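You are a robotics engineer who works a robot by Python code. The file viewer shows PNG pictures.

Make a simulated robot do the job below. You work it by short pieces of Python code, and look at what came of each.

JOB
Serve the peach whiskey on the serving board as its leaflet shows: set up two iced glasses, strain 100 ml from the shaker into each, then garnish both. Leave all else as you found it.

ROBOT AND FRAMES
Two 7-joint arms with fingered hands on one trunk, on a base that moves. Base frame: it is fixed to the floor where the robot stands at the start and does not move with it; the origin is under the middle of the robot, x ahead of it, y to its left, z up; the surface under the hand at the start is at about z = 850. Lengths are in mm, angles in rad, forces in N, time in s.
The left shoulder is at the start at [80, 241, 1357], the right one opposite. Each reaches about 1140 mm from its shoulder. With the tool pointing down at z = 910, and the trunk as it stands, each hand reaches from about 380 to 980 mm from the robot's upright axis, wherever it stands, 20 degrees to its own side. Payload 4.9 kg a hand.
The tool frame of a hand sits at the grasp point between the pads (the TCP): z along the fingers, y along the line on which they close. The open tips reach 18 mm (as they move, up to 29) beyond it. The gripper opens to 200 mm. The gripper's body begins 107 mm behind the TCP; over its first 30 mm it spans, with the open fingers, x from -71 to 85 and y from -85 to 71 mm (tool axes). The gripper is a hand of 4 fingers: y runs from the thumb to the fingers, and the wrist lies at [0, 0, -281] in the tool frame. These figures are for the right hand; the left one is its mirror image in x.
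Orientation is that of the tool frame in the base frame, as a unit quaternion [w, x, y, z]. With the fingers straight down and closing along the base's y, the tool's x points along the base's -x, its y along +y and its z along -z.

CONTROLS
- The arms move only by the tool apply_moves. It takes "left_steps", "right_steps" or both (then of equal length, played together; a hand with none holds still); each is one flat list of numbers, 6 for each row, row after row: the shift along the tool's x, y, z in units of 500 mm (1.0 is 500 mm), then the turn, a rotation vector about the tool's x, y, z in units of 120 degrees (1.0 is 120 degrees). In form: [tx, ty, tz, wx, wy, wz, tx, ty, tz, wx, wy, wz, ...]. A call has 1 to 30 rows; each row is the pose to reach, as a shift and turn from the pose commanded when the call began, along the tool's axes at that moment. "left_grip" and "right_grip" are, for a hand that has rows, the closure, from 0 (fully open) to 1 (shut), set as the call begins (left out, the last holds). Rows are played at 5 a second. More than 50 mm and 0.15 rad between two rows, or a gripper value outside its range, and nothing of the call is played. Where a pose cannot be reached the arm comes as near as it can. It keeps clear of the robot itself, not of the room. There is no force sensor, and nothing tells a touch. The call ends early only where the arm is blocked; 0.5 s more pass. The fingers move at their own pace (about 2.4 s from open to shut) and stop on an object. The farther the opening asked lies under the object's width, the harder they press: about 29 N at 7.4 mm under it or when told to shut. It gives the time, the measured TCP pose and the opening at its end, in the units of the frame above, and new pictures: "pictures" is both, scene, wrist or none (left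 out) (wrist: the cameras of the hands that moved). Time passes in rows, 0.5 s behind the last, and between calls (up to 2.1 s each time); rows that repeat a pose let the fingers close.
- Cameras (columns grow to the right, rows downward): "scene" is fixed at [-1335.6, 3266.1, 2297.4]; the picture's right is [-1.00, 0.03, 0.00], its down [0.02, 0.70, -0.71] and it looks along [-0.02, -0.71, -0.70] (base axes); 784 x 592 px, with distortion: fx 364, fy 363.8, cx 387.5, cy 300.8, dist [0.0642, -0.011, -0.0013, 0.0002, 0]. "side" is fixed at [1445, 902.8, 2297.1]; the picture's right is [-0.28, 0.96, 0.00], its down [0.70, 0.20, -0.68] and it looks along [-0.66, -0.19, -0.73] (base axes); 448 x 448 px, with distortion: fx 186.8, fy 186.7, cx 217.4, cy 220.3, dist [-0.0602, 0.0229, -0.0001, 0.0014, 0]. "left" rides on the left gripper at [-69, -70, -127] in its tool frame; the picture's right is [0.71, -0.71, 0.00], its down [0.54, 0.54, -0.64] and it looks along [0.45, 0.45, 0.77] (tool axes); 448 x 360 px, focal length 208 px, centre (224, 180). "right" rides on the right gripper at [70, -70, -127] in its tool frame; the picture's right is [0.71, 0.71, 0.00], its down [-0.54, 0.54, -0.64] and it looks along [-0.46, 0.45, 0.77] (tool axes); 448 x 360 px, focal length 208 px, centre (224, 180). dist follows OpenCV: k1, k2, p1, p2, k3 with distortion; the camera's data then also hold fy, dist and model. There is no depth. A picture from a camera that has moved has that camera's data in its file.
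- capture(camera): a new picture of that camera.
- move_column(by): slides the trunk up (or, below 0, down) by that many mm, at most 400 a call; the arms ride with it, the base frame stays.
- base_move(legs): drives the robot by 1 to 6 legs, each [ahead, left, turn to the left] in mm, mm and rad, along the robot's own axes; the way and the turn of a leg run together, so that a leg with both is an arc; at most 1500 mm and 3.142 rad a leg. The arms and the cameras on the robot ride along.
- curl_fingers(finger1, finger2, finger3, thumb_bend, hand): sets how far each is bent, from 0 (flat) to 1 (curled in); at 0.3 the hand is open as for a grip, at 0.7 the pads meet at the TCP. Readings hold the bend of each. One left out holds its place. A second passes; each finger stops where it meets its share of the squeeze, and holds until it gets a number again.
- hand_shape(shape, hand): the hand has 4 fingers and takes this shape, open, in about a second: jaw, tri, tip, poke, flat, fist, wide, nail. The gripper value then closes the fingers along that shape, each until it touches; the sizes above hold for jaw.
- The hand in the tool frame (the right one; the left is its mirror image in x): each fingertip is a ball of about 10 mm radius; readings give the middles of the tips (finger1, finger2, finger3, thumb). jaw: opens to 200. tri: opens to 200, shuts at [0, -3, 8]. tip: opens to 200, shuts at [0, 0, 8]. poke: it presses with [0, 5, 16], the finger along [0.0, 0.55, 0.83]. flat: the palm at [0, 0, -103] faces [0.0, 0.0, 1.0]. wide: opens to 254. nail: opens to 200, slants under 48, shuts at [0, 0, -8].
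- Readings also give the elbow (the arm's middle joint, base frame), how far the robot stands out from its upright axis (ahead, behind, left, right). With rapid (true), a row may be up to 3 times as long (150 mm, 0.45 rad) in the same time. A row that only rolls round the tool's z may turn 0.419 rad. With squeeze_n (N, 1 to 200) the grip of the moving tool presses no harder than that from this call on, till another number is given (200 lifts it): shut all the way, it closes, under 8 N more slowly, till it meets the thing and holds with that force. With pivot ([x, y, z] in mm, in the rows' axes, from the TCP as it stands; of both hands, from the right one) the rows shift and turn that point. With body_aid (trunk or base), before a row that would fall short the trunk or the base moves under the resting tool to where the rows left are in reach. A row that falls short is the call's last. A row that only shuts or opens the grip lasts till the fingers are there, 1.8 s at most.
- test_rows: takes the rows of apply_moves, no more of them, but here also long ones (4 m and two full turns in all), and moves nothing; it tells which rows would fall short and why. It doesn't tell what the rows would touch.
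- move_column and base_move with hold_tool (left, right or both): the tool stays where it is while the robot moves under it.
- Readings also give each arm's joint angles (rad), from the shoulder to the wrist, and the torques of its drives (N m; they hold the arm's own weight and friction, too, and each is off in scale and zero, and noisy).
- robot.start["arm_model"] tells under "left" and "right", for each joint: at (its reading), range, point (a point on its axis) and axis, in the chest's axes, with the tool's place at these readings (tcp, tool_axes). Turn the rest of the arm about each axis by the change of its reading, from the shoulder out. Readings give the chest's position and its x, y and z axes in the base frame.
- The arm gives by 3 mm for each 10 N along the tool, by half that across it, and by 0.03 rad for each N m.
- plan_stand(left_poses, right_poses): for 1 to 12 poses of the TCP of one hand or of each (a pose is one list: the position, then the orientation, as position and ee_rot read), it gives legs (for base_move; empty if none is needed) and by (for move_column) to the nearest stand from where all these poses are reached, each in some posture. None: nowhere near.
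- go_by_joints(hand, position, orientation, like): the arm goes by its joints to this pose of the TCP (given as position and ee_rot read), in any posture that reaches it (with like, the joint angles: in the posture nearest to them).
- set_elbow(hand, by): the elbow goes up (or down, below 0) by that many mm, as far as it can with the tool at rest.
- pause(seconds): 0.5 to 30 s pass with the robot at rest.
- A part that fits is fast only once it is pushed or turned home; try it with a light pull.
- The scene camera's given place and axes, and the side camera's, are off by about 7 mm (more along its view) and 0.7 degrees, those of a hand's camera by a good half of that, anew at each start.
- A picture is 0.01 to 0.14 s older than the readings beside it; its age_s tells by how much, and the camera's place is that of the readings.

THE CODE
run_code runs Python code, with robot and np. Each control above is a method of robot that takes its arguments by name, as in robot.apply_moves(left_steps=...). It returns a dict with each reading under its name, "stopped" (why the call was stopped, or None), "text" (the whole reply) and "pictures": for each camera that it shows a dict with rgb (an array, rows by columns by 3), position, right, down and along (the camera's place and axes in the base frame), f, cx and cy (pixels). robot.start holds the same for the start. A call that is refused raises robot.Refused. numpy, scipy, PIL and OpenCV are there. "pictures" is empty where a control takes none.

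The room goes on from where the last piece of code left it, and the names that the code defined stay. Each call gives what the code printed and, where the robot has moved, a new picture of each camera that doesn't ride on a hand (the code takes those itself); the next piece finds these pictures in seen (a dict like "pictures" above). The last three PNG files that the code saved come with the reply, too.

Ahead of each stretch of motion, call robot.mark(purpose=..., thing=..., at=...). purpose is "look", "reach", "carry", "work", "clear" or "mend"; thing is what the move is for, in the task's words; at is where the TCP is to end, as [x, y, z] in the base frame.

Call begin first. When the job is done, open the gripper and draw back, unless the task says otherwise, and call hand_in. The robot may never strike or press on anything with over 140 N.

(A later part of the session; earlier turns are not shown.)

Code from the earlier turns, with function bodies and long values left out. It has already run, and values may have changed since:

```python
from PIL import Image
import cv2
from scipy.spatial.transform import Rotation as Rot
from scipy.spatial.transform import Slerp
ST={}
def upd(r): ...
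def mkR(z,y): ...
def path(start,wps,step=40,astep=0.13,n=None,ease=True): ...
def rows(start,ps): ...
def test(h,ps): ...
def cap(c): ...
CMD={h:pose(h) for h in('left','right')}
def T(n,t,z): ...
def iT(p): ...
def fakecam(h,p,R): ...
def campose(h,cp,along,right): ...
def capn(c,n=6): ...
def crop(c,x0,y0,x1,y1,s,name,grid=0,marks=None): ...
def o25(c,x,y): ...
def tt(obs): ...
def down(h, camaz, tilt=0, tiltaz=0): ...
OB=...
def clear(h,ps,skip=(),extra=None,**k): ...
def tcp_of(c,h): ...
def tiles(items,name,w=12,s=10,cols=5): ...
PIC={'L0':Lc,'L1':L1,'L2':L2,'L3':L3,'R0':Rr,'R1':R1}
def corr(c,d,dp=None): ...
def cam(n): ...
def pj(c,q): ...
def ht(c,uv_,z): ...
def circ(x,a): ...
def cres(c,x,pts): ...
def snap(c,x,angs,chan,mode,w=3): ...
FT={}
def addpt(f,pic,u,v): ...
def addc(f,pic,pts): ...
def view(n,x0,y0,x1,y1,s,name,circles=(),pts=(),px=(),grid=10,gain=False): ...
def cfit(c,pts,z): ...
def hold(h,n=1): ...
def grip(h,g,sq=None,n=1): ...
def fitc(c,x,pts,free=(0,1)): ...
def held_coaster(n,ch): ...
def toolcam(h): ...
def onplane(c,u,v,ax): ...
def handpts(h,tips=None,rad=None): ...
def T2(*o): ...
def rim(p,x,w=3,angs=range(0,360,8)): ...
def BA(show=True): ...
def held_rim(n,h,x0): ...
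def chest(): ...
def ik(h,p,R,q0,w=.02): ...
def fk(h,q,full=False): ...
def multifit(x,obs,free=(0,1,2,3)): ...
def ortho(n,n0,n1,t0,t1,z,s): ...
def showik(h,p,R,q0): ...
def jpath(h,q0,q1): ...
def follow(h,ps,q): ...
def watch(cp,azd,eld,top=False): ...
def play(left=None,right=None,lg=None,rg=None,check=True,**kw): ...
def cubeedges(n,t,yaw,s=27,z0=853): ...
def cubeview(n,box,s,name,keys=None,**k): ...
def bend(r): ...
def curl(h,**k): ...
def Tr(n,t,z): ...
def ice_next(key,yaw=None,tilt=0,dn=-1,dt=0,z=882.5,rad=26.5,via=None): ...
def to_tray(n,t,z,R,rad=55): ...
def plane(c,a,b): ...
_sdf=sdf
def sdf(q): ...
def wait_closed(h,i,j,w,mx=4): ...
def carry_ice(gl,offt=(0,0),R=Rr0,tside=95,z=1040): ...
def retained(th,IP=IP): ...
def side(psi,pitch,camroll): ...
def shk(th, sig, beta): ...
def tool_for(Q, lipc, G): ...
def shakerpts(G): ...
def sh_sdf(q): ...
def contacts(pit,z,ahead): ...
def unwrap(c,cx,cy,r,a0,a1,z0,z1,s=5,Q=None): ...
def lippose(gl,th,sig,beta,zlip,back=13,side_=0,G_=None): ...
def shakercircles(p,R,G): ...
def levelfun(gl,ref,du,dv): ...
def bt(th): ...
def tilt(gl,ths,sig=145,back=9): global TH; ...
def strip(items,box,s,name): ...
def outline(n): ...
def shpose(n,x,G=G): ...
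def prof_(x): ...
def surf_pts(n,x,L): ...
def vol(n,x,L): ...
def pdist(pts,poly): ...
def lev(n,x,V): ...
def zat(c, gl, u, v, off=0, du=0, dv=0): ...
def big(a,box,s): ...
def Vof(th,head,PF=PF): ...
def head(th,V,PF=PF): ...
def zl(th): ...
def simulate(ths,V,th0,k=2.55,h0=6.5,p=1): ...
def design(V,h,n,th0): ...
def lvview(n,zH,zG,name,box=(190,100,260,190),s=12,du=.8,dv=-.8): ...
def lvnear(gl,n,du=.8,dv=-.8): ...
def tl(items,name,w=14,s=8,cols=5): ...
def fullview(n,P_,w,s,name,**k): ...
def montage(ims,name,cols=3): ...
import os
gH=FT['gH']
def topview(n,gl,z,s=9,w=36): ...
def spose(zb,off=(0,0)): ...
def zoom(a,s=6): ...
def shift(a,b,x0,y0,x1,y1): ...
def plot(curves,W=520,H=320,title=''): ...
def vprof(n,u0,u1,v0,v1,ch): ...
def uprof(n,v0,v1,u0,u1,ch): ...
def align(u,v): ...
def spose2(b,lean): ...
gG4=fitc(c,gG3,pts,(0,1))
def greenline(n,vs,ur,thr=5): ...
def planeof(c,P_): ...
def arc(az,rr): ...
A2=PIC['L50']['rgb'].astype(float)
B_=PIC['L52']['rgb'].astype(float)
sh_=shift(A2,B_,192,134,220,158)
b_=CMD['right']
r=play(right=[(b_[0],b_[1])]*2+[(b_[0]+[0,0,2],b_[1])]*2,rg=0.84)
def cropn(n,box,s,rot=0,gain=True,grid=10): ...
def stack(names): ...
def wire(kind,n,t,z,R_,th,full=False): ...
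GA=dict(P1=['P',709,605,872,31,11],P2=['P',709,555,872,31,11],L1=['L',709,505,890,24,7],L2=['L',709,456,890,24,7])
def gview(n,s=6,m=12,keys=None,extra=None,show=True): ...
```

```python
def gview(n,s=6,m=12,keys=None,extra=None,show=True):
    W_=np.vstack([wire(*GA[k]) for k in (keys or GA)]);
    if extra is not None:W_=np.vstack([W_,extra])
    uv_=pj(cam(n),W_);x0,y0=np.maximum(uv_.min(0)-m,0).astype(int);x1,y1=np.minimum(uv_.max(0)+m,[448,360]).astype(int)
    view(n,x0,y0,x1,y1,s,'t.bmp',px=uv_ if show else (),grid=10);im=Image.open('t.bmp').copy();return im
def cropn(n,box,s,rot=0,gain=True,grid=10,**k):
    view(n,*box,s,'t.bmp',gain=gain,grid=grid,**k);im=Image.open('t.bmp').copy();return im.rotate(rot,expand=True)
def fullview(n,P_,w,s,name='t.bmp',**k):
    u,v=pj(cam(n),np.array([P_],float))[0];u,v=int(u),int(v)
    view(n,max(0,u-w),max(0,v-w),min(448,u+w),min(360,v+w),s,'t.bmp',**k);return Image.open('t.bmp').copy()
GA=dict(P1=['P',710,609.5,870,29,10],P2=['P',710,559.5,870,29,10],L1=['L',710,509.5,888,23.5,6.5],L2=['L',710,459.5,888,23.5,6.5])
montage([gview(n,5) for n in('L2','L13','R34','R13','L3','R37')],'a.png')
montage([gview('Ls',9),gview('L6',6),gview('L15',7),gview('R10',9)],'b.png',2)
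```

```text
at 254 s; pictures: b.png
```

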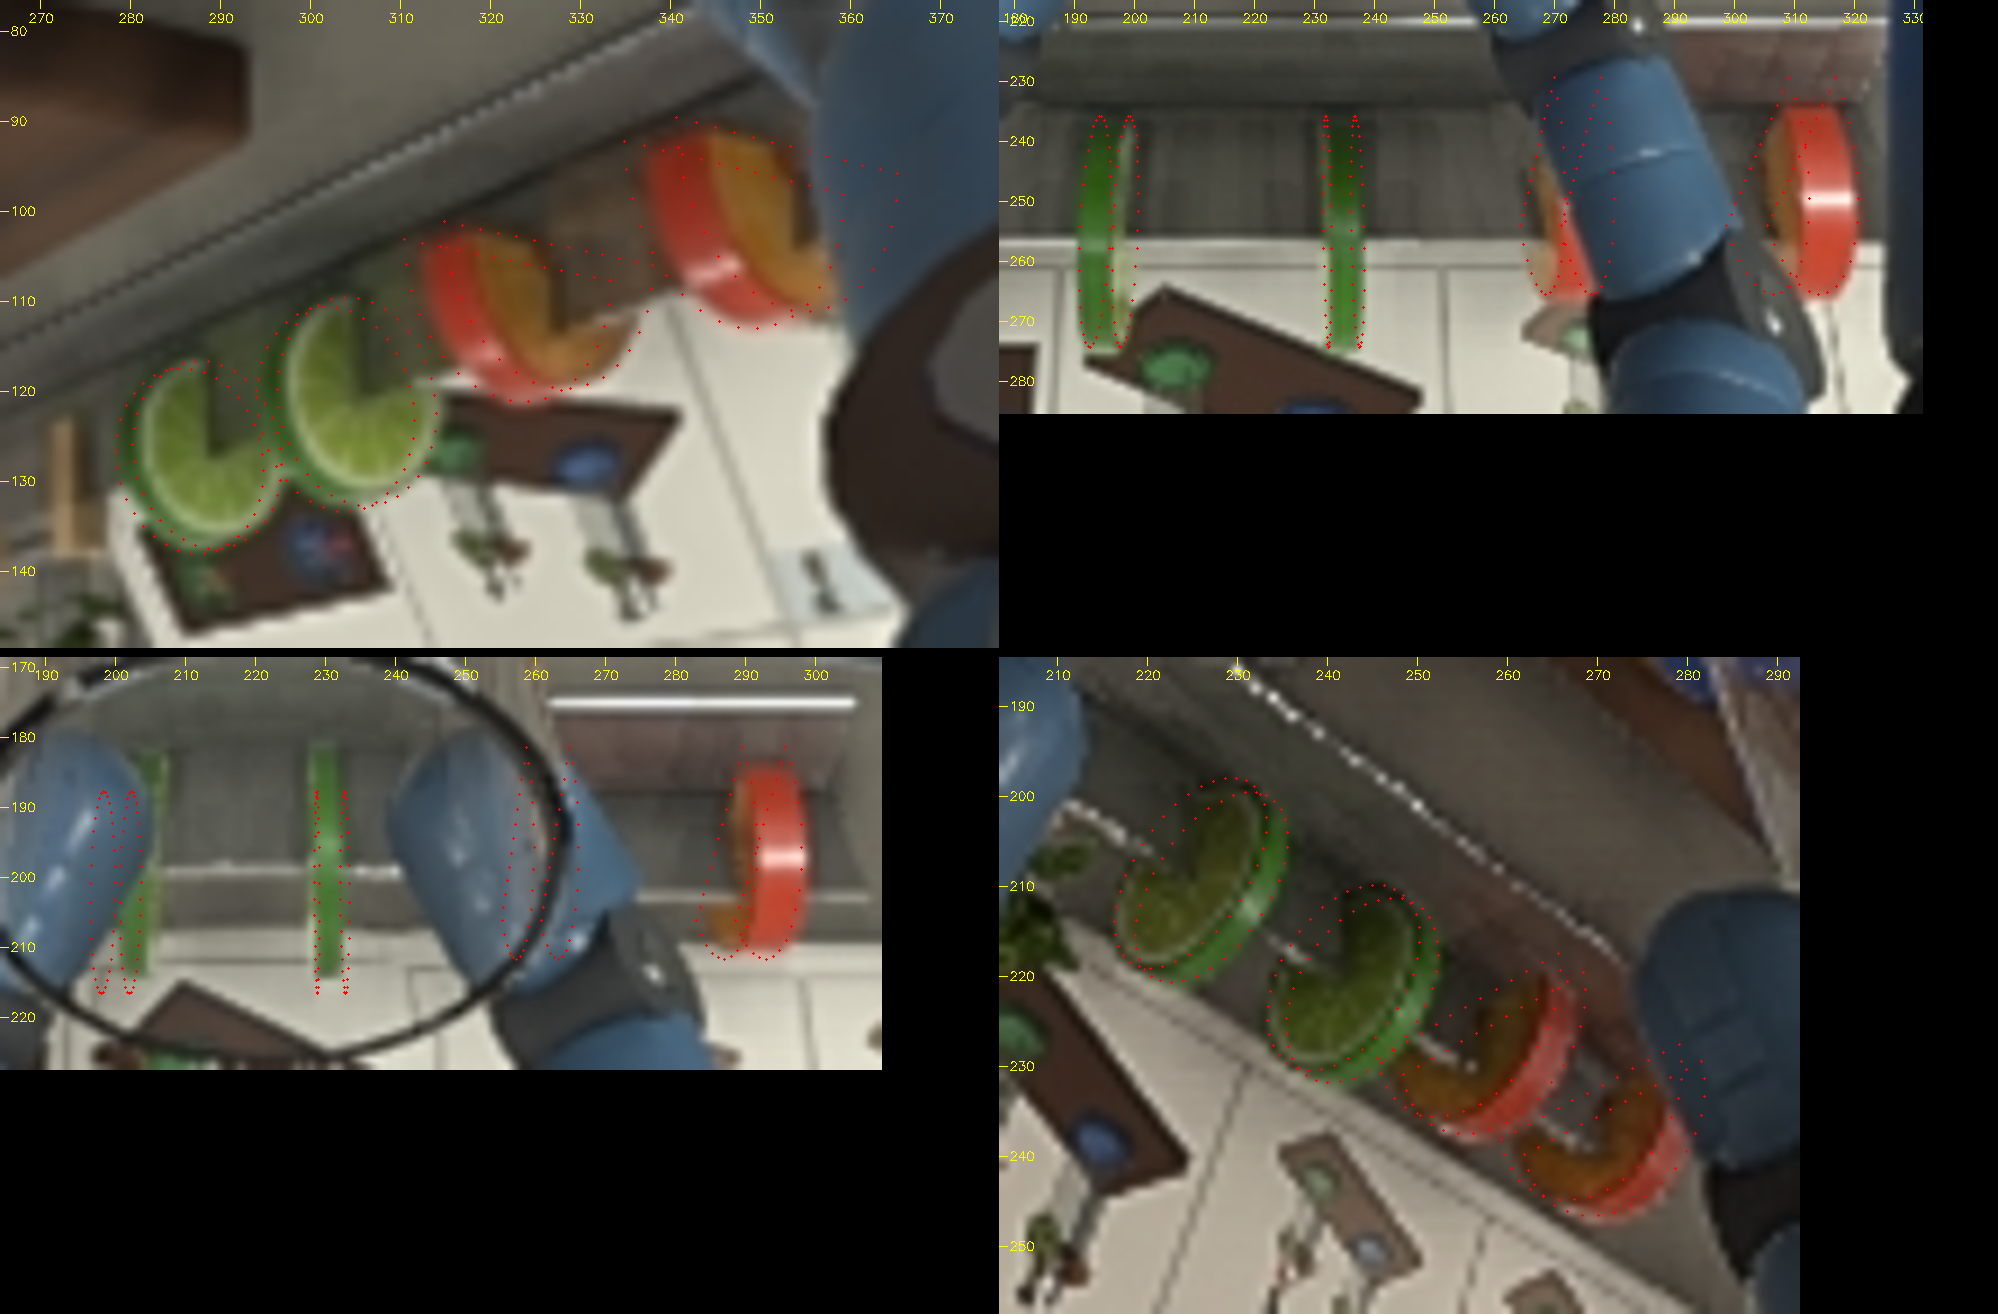

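```python
def faceview(n,t,n0=670,n1=750,z0=855,z1=925,s=8):
    c=cam(n) if isinstance(n,str) else n
    zz,nn=np.meshgrid(np.arange(z1,z0,-1/s),np.arange(n0,n1,1/s),indexing='ij')
    uv_=pj(c,np.c_[nn.ravel(),np.full(nn.size,t),zz.ravel()]).astype(np.float32)
    a=cv2.remap(c['rgb'],uv_[:,0].reshape(nn.shape),uv_[:,1].reshape(nn.shape),cv2.INTER_CUBIC)
    lo,hi=np.percentile(a,1),np.percentile(a,99);a=np.clip(((a-lo).clip(0)/(hi-lo))**.75*255,0,255).astype(np.uint8)
    for x in range(-(-int(n0)//10)*10,int(n1),10):
        X=int((x-n0)*s);cv2.putText(a,str(x),(X-12,12),0,.4,(0,255,255),1)
        for z in range(-(-int(z0)//10)*10,int(z1),10):cv2.circle(a,(X,int((z1-z)*s)),1,(0,255,255),-1)
    for z in range(-(-int(z0)//10)*10,int(z1),10):cv2.putText(a,str(z),(0,int((z1-z)*s)+4),0,.4,(0,255,255),1)
    cv2.putText(a,'%s t%.0f'%(n if isinstance(n,str) else '',t),(60,a.shape[0]-6),0,.5,(0,255,255),1)
    return Image.fromarray(a)
montage([faceview(n,t,s=6) for n,t in(('Ls',564.5),('Ls',614.5),('L3',564.5),('R10',554.5),('R34',554.5),('L13',614.5),('Ls',513),('R34',456),('Ls',413))],'a.png')
montage([gview(n,4) for n in('L2','L13','R34','R13','L3','R37')],'b.png')
```

```text
at 254 s; pictures: a.png, b.png
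```

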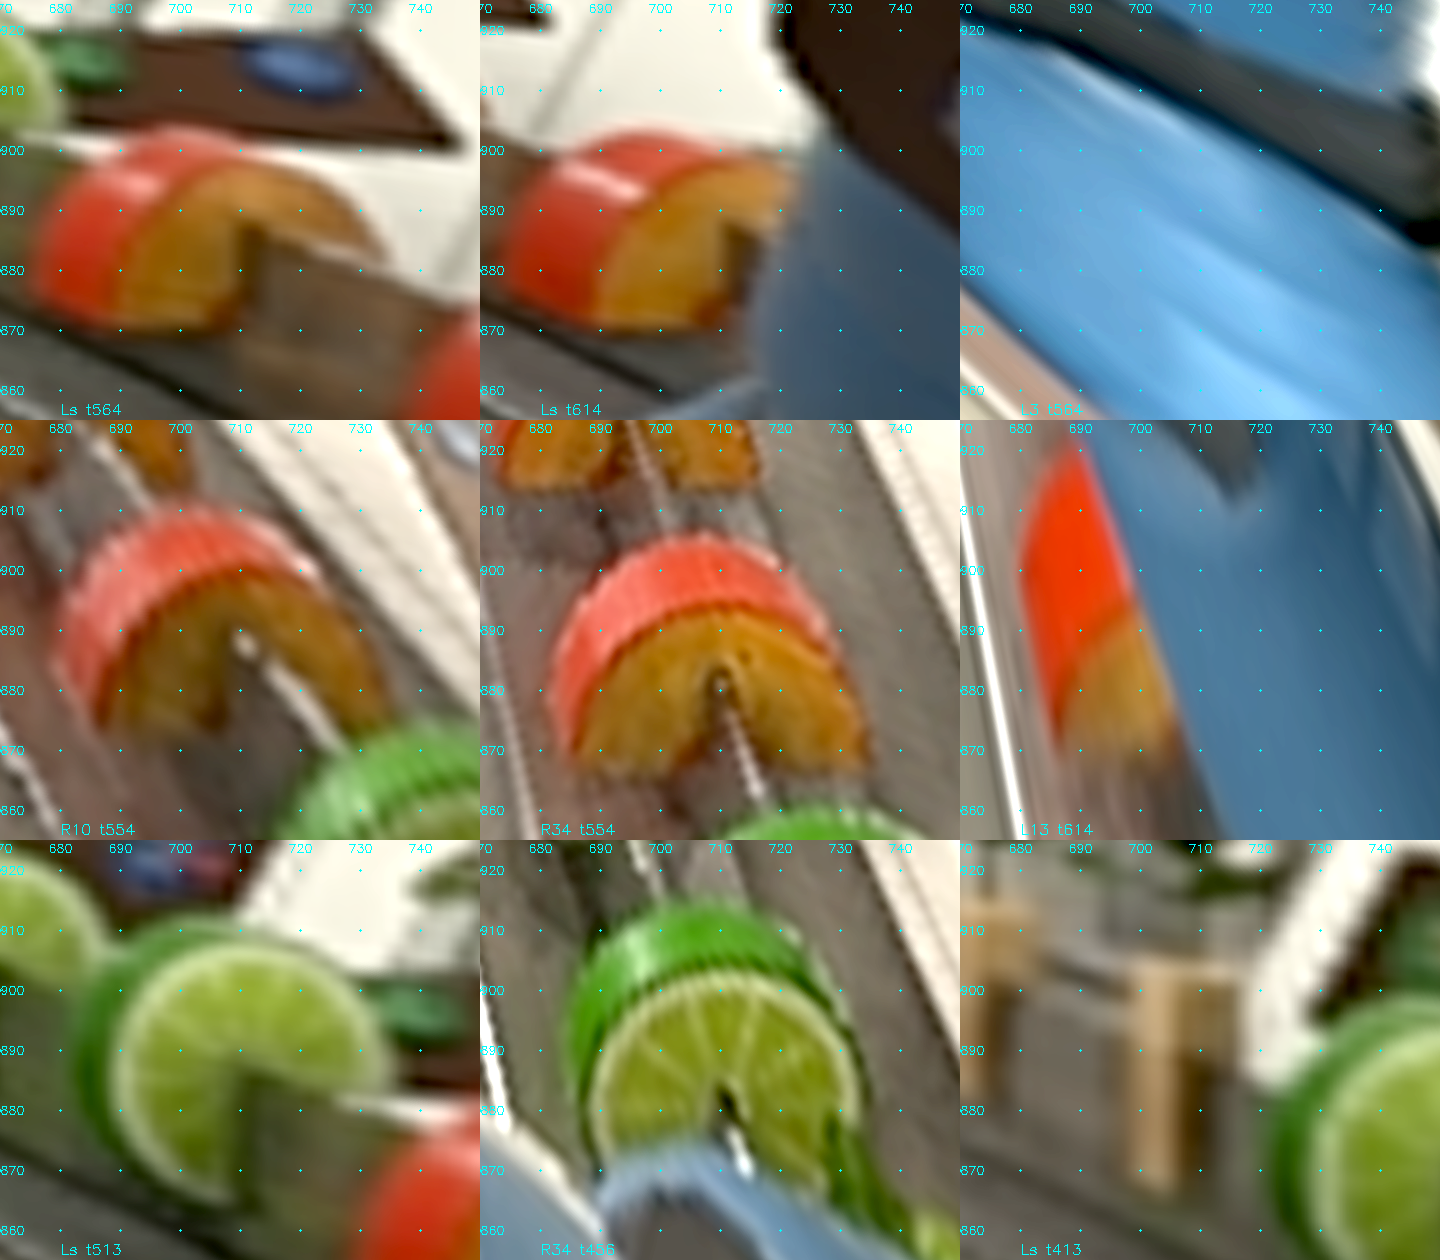

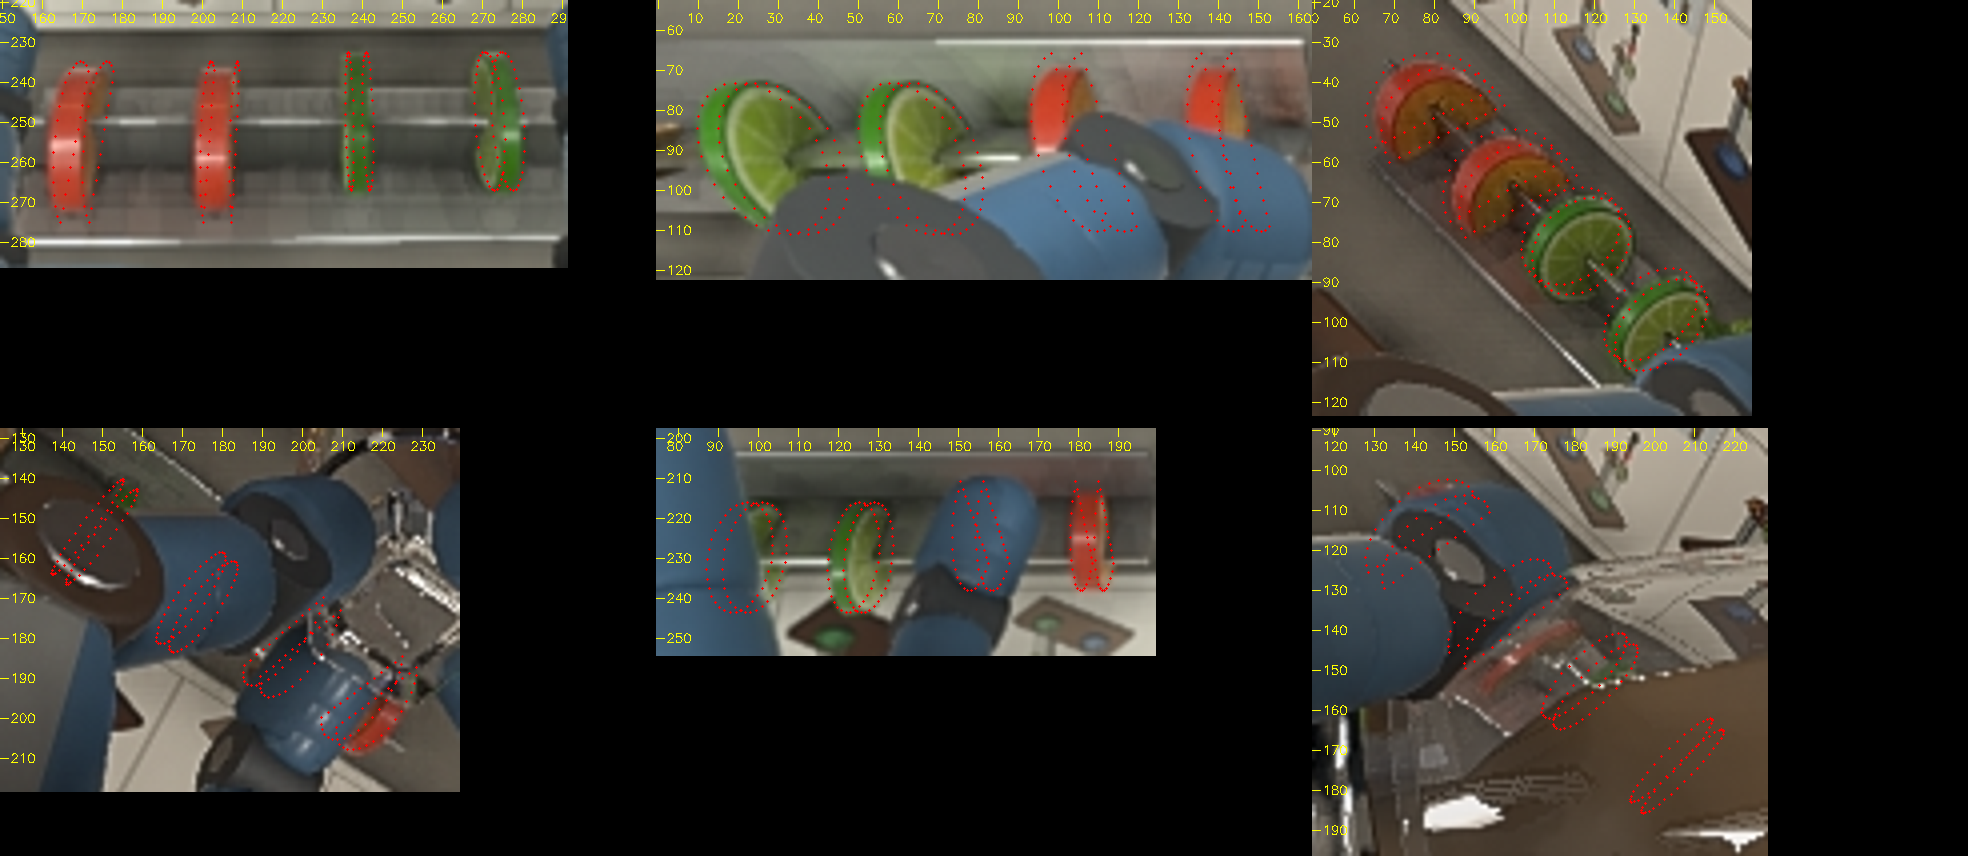

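```python
for k_ in('mint','straw1'):OB.pop(k_,None)
FT['gG']=np.array([564.6,313.2,1017.3,28.3]);gG=FT['gG'];OB['glassG']=(gG[0],gG[1],30,1017.3)
OB['strawH']=(545,494,4,1082);OB['strawG']=(542,327,8,1082)
OB['M1']=(710,409.5,25,952);OB['M2']=(710,359.5,25,952)
DISC={'P1':((710,609.5,874),1,25,10.5),'P2':((710,559.5,874),1,25,10.5),'L1':((710,509.5,887.5),1,23.5,6.5),'L2':((710,459.5,887.5),1,23.5,6.5)}
def sdf(q):
    D=_sdf(q);D['leaflet2']=_sdf(q-[25,-28,0])['leaflet2']
    def box(lo,hi):
        d=np.maximum(np.array(lo)-q,q-np.array(hi));return np.linalg.norm(np.maximum(d,0),axis=1)+np.minimum(d.max(1),0)
    D['rack']=box([680,332,850],[740,637,854]);D['plate']=box([708.7,332,850],[711.3,637,887.5])
    D['board']=box([474,235,850],[626,576,873])
    for k,(c_,ax,R_,th) in DISC.items():
        w=q-np.array(c_);b=np.abs(w[:,ax])-th/2;a=np.hypot(w[:,1-ax],w[:,2])-R_
        D[k]=np.where((a>0)&(b>0),np.hypot(a,b),np.maximum(a,b))
    return D
def tipsE(rp,ro): return [[rp,0,9.5],[0,rp,9.5],[-ro,0,9],[0,-ro,9]]
def PPt(th): r=np.sqrt(2)*(th/2+7.4);return np.array([r/2,r/2,9.5]),r
Rpk=down('right',-90,10,0)
def at(R,pp,P_): return (Tr(*P_)-R.apply(pp),R)
D0=dict(DISC)
for k_,P_,th in(('P1',(696.5,609.5,884.5),10.5),('P2',(696.5,559.5,884.5),10.5),('L1',(697.5,509.5,892),6.5),('L2',(697.5,459.5,892),6.5)):
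    pp,rp=PPt(th);p_=at(Rpk,pp,P_)
    print(k_,np.round(iT(p_[0]),1),'open',clear('right',[p_,(p_[0]+[0,0,25],Rpk),(p_[0]+[0,0,60],Rpk)],tips=tipsE(28,63)),'\n   shut',clear('right',[p_],tips=tipsE(rp,63),skip=(k_,)));DISC.pop(k_)
DISC=dict(D0)
for gl in('gH','gG'):
    g=FT[gl];pp,rp=PPt(10.5);R=down('right',-180,10,-90);p_=at(R,pp,(g[0],g[1]+28.3+13.5,1017.3-3));print(gl,'peach',clear('right',[p_],tips=tipsE(rp,63)));q=showik('right',*p_,[.3,1.5,-1.5,2,1.5,-1.5,.7])
    pp,rp=PPt(6.5);R=down('right',0,10,90);p_=at(R,pp,(g[0],g[1]-28.3-12.5,1017.3+4.5));print(gl,'lime',clear('right',[p_],tips=tipsE(rp,63)));q=showik('right',*p_,[.3,1.5,-1.5,2,1.5,-1.5,-2.2])
```

```text
P1 [708.  608.7 896.1] open {'table': (23, 0), 'board': (42, 0), 'rack': (19, 0), 'leaflet': (13, 0), 'plate': (9, 0), 'P1': (4, 0), 'P2': (8, 0), 'L1': (41, 0)} 
   shut {'table': (24, 0), 'board': (49, 0), 'rack': (20, 0), 'leaflet': (13, 0), 'plate': (2, 0), 'P2': (11, 0), 'L1': (41, 0)}
P2 [708.  558.7 896.1] open {'glassH': (35, 0), 'table': (23, 0), 'board': (42, 0), 'rack': (19, 0), 'leaflet': (13, 0), 'plate': (9, 0), 'P2': (4, 0), 'L1': (7, 0), 'L2': (41, 0)} 
   shut {'glassH': (35, 0), 'table': (24, 0), 'board': (49, 0), 'rack': (20, 0), 'leaflet': (13, 0), 'plate': (1, 0), 'L1': (9, 0), 'L2': (41, 0)}
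L1 [707.  508.7 903.2] open {'glassH': (18, 0), 'M1': (23, 0), 'table': (30, 0), 'board': (45, 0), 'rack': (26, 0), 'leaflet': (17, 0), 'plate': (10, 0), 'L1': (6, 0), 'L2': (9, 0)} 
   shut {'glassH': (18, 0), 'M1': (23, 0), 'table': (32, 0), 'board': (53, 0), 'rack': (28, 0), 'leaflet': (17, 0), 'plate': (1, 0), 'L2': (11, 0)}
L2 [707.  458.7 903.2] open {'glassH': (24, 0), 'M1': (0, 0), 'M2': (23, 0), 'table': (30, 0), 'board': (45, 0), 'rack': (26, 0), 'leaflet': (17, 0), 'plate': (10, 0), 'L2': (6, 0)} 
   shut {'glassH': (24, 0), 'M1': (0, 0), 'M2': (23, 0), 'table': (32, 0), 'board': (53, 0), 'rack': (28, 0), 'leaflet': (17, 0), 'plate': (1, 0)}
gH peach {'glassH': (3, 0), 'strawH': (14, 0)}
[-0.05, 1.51, -1.63, 1.51, 1.51, -1.68, 0.78] err 0.000 elbow [ 522.  162. 1331.] wrist [ 566.  573. 1302.]
gH lime {'glassH': (4, 0), 'strawH': (13, 0)}
[0.31, 1.43, -1.57, 1.85, 1.45, -1.43, -2.38] err 0.000 elbow [ 514.    1. 1300.] wrist [ 566.  413. 1309.]
gG peach {'glassG': (3, 0), 'strawG': (11, 0)}
[0.35, 1.53, -1.67, 1.89, 1.5, -1.66, 0.76] err 0.000 elbow [ 513.  -18. 1341.] wrist [ 565.  392. 1302.]
gG lime {'glassG': (4, 0), 'strawG': (3, 0)}
[0.72, 1.43, -1.6, 2.08, 1.47, -1.44, -2.57] err 0.000 elbow [ 440. -164. 1299.] wrist [ 565.  232. 1309.]
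at 254 s; pictures: none, as the robot has not moved
```

```python
a=CMD['right'];ppP,rpP=PPt(10.5);ppL,rpL=PPt(6.5)
pk=at(Rpk,ppP,(696.5,609.5,884.5));pre=(pk[0]+[0,0,42],Rpk);S_=Slerp([0,1],Rot.concatenate([a[1],Rpk]))
ps=path(a,[(a[0]+[0,0,30],a[1]),(a[0]+T(2,2,68),a[1]),(T(610,365,1128),S_(.2)),(T(700,480,1085),S_(.55)),(T(712,590,1000),S_(.9)),(pre[0]+[0,0,25],Rpk),pre],step=38)
for p_ in ps:print(np.round(iT(p_[0])),clear('right',[p_],tips=tipsE(28,63)))
cl=clear('right',ps[2:],tips=tipsE(28,63));assert min(v[0] for v in cl.values())>12
r=curl('right',finger1=bend(28),finger2=bend(28),finger3=bend(63),thumb_bend=bend(63))
robot.mark(purpose='reach',thing='peach slice',at=[float(x) for x in pk[0]])
r=play(right=ps)
print(np.round(r['right_fingertips'],1))
PIC['R59']=capn('right',10);PIC['L54']=capn('left',8)
GA['P1']=['P',710,609.5,871,25,10.5];GA['P2']=['P',710,559.5,871,25,10.5]
def wire(kind,n,t,z,R_,th):
    a=np.radians(np.arange(0,181 if kind=='P' else 360,10.));o=[]
    for s in(-1,1):
        o.append(np.c_[n+R_*np.cos(a),a*0+t+s*th/2,z+(28 if kind=='P' else R_)*np.sin(a)])
        if kind=='P':x=np.linspace(-R_,R_,13);o.append(np.c_[n+x,x*0+t+s*th/2,x*0+z])
    return np.vstack(o)
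gview('R59',7,m=35,keys=['P1','P2']).save('a.png')
cropn('L54',(170,80,380,240),6,180,gain=False,grid=100).save('b.png')
```

```text
[ 545.  311. 1069.] {'glassG': (33, 0), 'strawG': (-4, 0)}
[ 546.  312. 1109.] {'strawG': (8, 0)}
[ 559.  323. 1122.] {'strawG': (21, 0)}
[ 593.  350. 1127.] {'strawG': (30, 0)}
[ 621.  376. 1127.] {'strawG': (52, 0)}
[ 647.  403. 1121.] {}
[ 670.  431. 1110.] {}
[ 690.  460. 1096.] {}
[ 702.  486. 1081.] {}
[ 710.  516. 1064.] {}
[ 713.  548. 1041.] {}
[ 713.  576. 1016.] {}
[710. 598. 989.] {'leaflet': (56, 0)}
[708. 609. 955.] {'leaflet': (42, 0), 'plate': (47, 0), 'P1': (38, 0), 'P2': (42, 0)}
[708. 609. 938.] {'leaflet': (34, 0), 'plate': (32, 0), 'P1': (23, 0), 'P2': (28, 0), 'L1': (57, 0)}
255.5 None [0.62, 0.62, 0.6, 0.56] [[29.5, 0.4, 8.8], [0.3, 29.6, 8.0], [-33.7, 0.4, 7.7], [0.3, -43.3, 8.1]]
right t 259.8 pos [917.  174.2 939.2] err [-0.5  1.1  1.1] rot err 0.005 open 55.9 q [-0.232, 1.491, -1.796, 1.052, 1.433, -1.29, -1.019] elbow [552.0, -51.3, 1313.0]
[[ 29.4   0.2   8.5]
 [  0.3  29.6   8. ]
 [-64.6  -0.5   8.2]
 [  0.5 -64.9   7.8]]
at 260 s; pictures: scene, side, a.png, b.png
```

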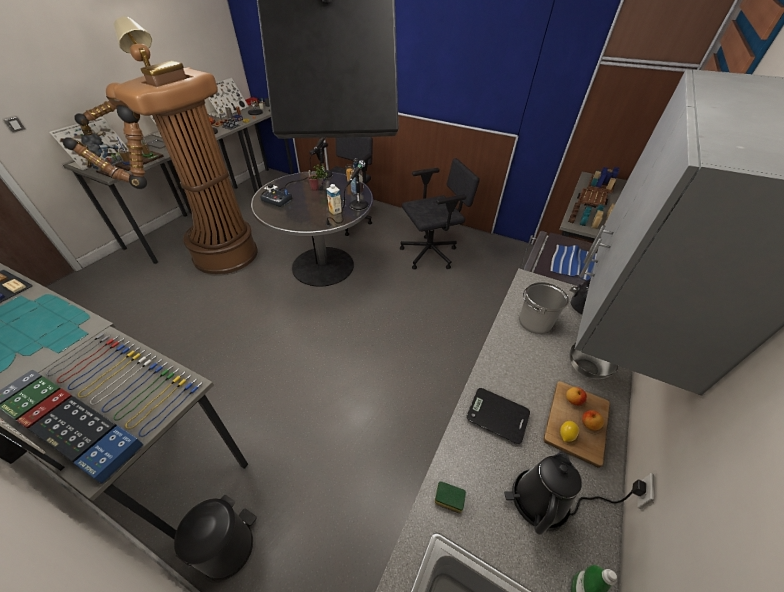

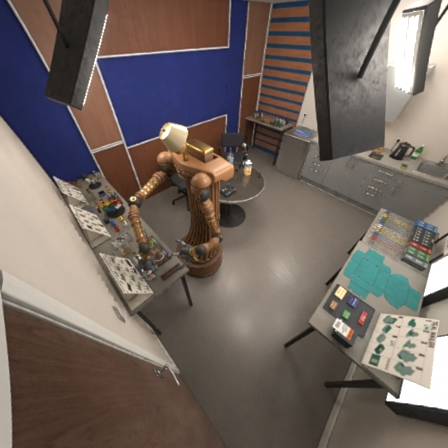

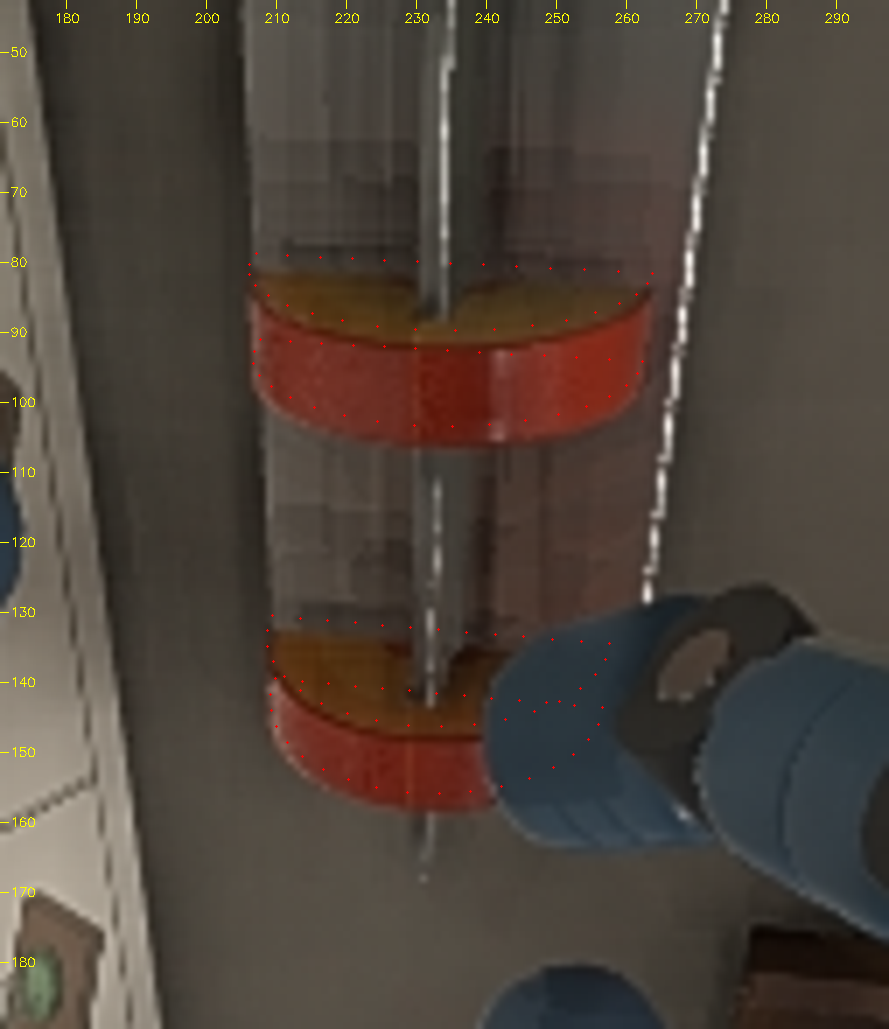

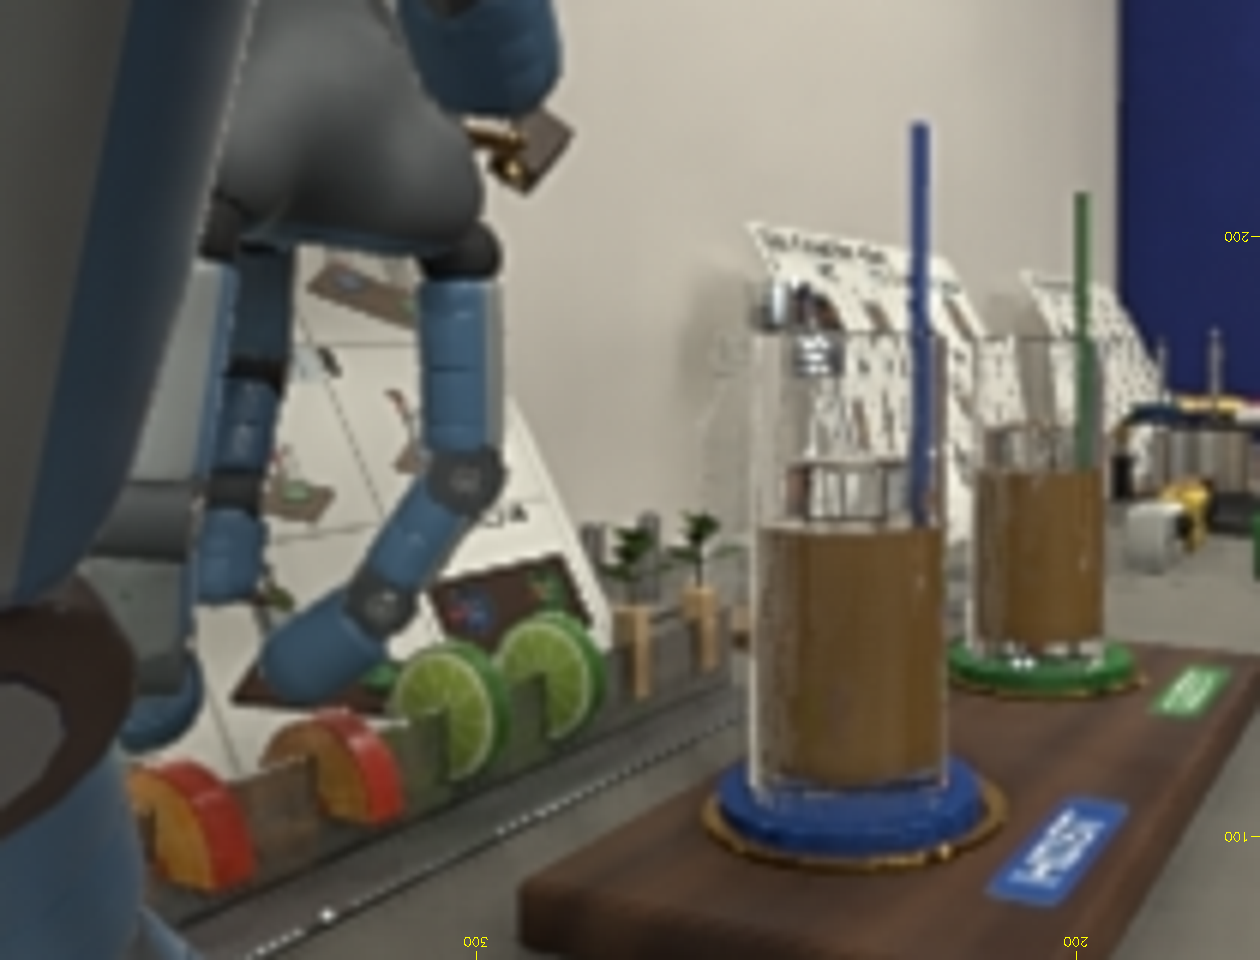

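```python
c=cam('R59')
e1=ht(c,[(232,148.0),(231.5,158.7)],899);e2=ht(c,[(234,92.2),(233.5,106.2)],899);print(e1,e2)
print(ht(c,[(209,133.2),(206,81.2),(263.5,83.5)],871),ht(c,[(231,150),(232,120),(233,60)],887.5))
def bias(n,h='right'):
    p,R=tcp_of(PIC[n],h);return CMD[h][0]-p
bz=bias('R59');print(iT(bz))
tP1=e1[:,1].mean();tP2=e2[:,1].mean()
def atm(R,pp,P_,b): return (T(*P_)-R.apply(pp)+b,R)
pk=atm(Rpk,ppP,(696.3,tP1,884.5),bz)
r=play(right=path(CMD['right'],[(pk[0]+[0,0,22],Rpk),(pk[0],Rpk)],step=13),squeeze_n=8)
PIC['R60']=capn('right',6)
GA['P1'][2]=tP1;GA['P2'][2]=tP2
gview('R60',8,m=35,keys=['P1']).save('a.png')
```

```text
[[707.  605.9 899. ]
 [707.2 617.8 899. ]] [[706.8 556.  899. ]
 [706.8 566.9 899. ]]
[[735.7 607.4 871. ]
 [736.1 556.3 871. ]
 [685.  555.8 871. ]] [[709.5 615.2 887.5]
 [709.3 583.8 887.5]
 [709.8 536.  887.5]]
[ 0.6 -1.2  1.5]
right t 261.3 pos [919.7 175.6 898.4] err [1.5 0.6 0.9] rot err 0.004 open 55.9 q [-0.258, 1.447, -1.822, 0.998, 1.421, -1.244, -1.031] elbow [549.5, -39.5, 1286.8]
at 261 s; pictures: scene, side, a.png
```

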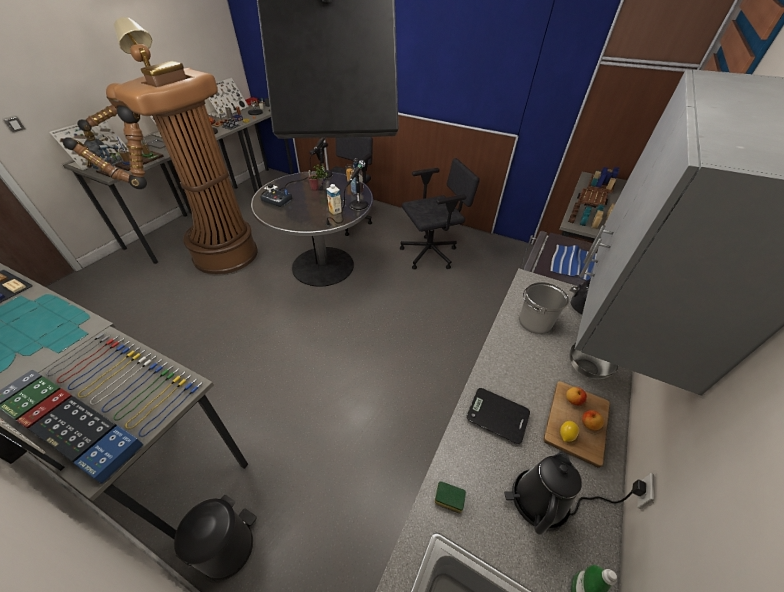

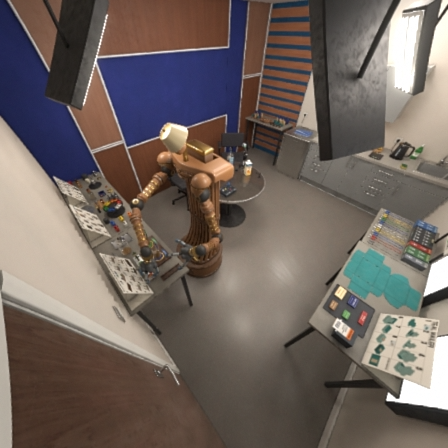

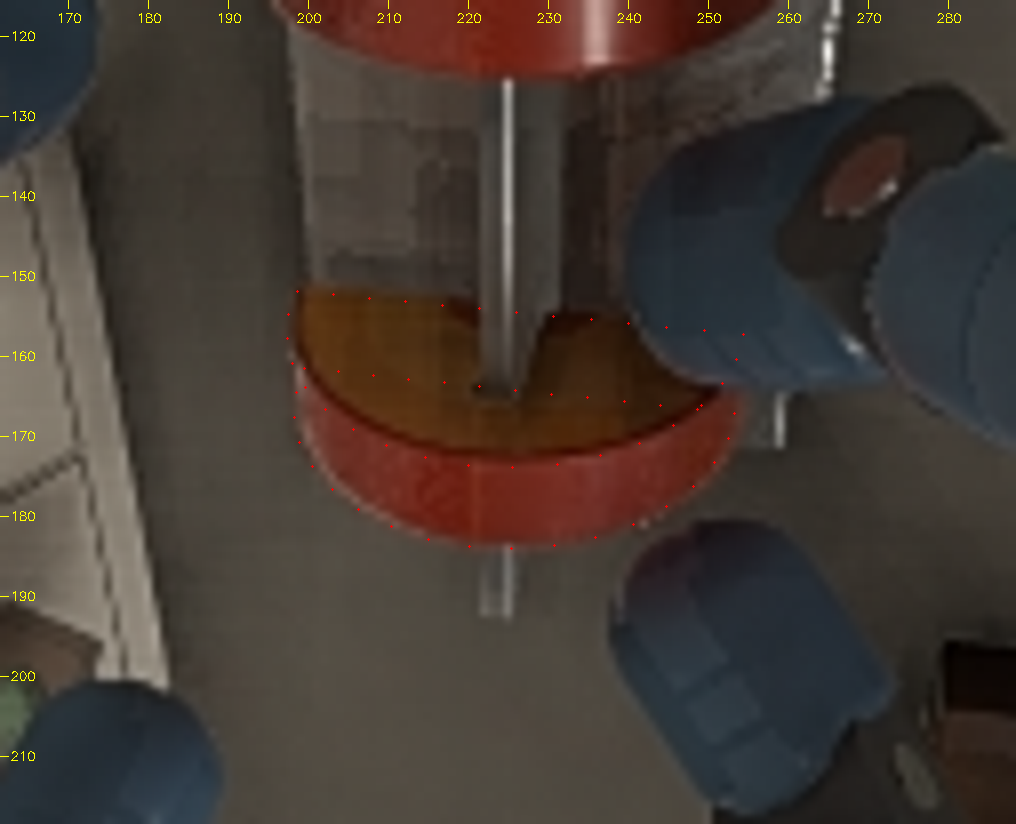

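```python
r=curl('right',finger1=bend(14.5),finger2=bend(14.5))
F=np.array(r['right_fingertips'])
if max(F[0,0],F[1,1])>20.5:
    r=upd(robot.pause(seconds=0.5));print(r['right_fingertips'])
PIC['R61']=capn('right',6);PIC['L55']=capn('left',4)
print(ST['right_fingertips'])
gview('R61',8,m=35,keys=['P1']).save('a.png')
cropn('L55',(290,70,380,150),9,180,gain=False,grid=100).save('b.png')
```

```text
262.6 None [0.64, 0.65, 0.48, 0.48] [[22.7, -0.6, 9.2], [0.3, 23.9, 7.5], [-64.6, -0.5, 8.2], [0.5, -64.9, 7.8]]
[[19.6, 0.4, 9.0], [0.0, 19.6, 8.4], [-64.6, -0.5, 8.2], [0.5, -64.9, 7.8]]
[[19.6, 0.4, 9.0], [0.0, 19.6, 8.4], [-64.6, -0.5, 8.2], [0.5, -64.9, 7.8]]
at 263 s; pictures: scene, side, a.png, b.png
```

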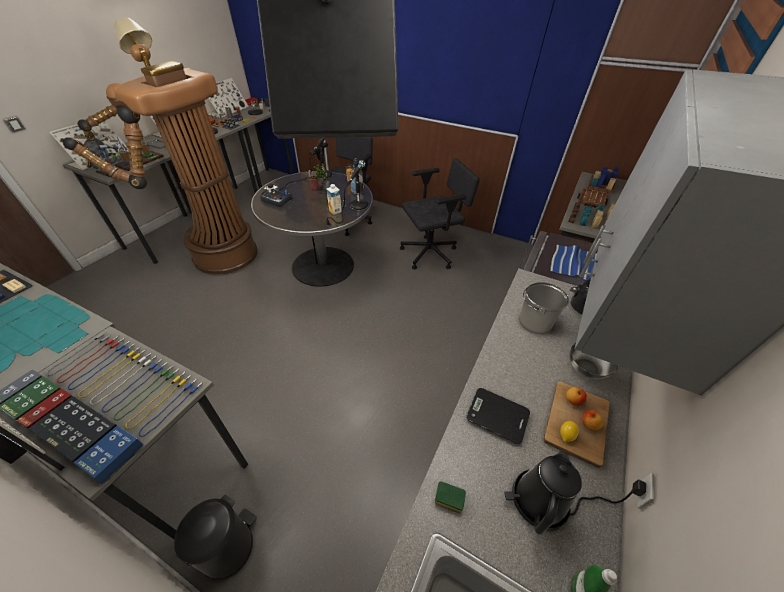

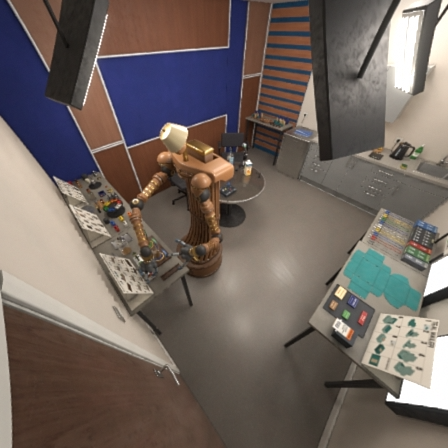

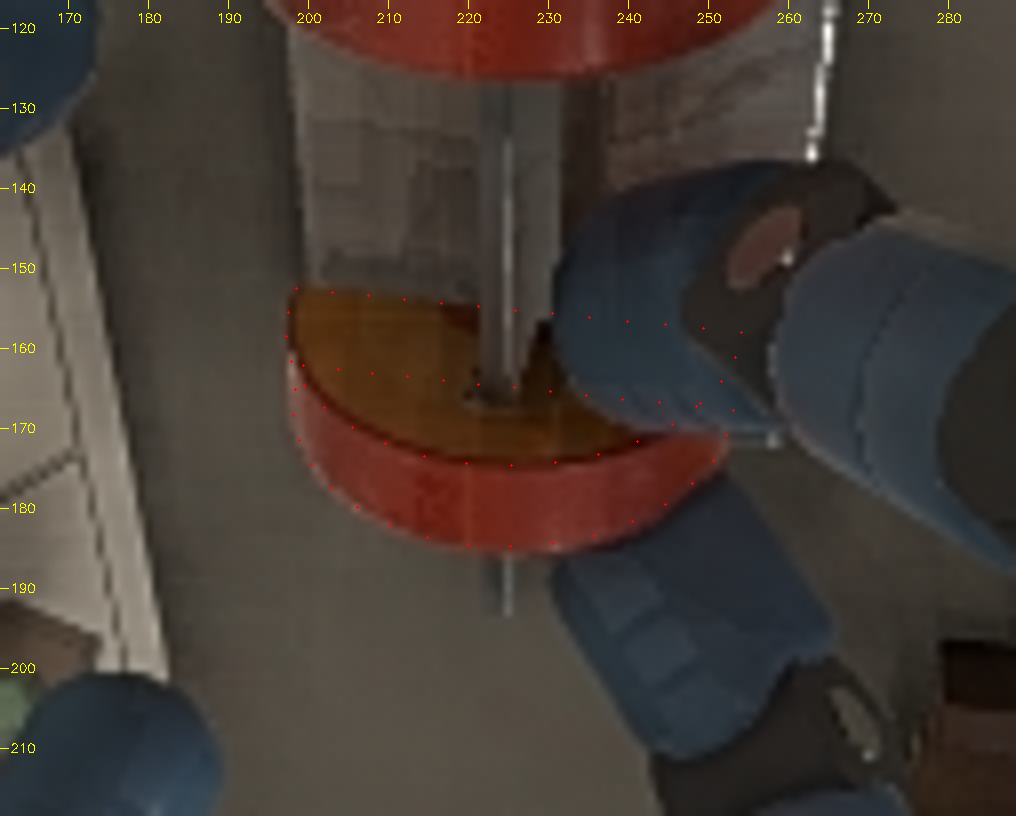

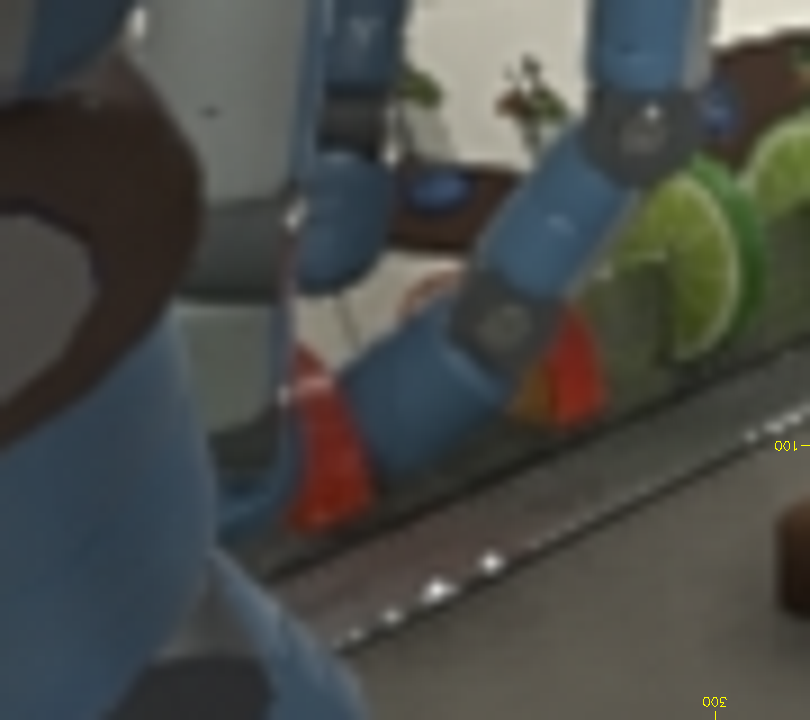

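```python
a=CMD['right']
robot.mark(purpose='carry',thing='peach slice onto the host glass',at=[float(x) for x in T(gH[0],gH[1]+33,1026)])
r=play(right=[(a[0]+[0,0,z],a[1]) for z in(1,5,12,21,32,42)])
print(r['right_fingertips'])
PIC['R62']=capn('right',8);PIC['L56']=capn('left',4)
montage([cropn(n,(185,130,275,205),8,gain=False) for n in('R61','R62')],'a.png',2)
cropn('L56',(290,70,380,170),8,180,gain=False,grid=100).save('b.png')
```

```text
right t 265.0 pos [918.8 175.4 940.8] err [0.6 0.4 1.3] rot err 0.005 open 52.0 q [-0.237, 1.497, -1.805, 1.047, 1.445, -1.288, -1.019] elbow [552.3, -48.1, 1316.5]
[[17.7, -0.4, 8.5], [-1.1, 20.0, 10.2], [-64.6, -0.5, 8.2], [0.5, -64.9, 7.8]]
at 265 s; pictures: scene, side, a.png, b.png
```

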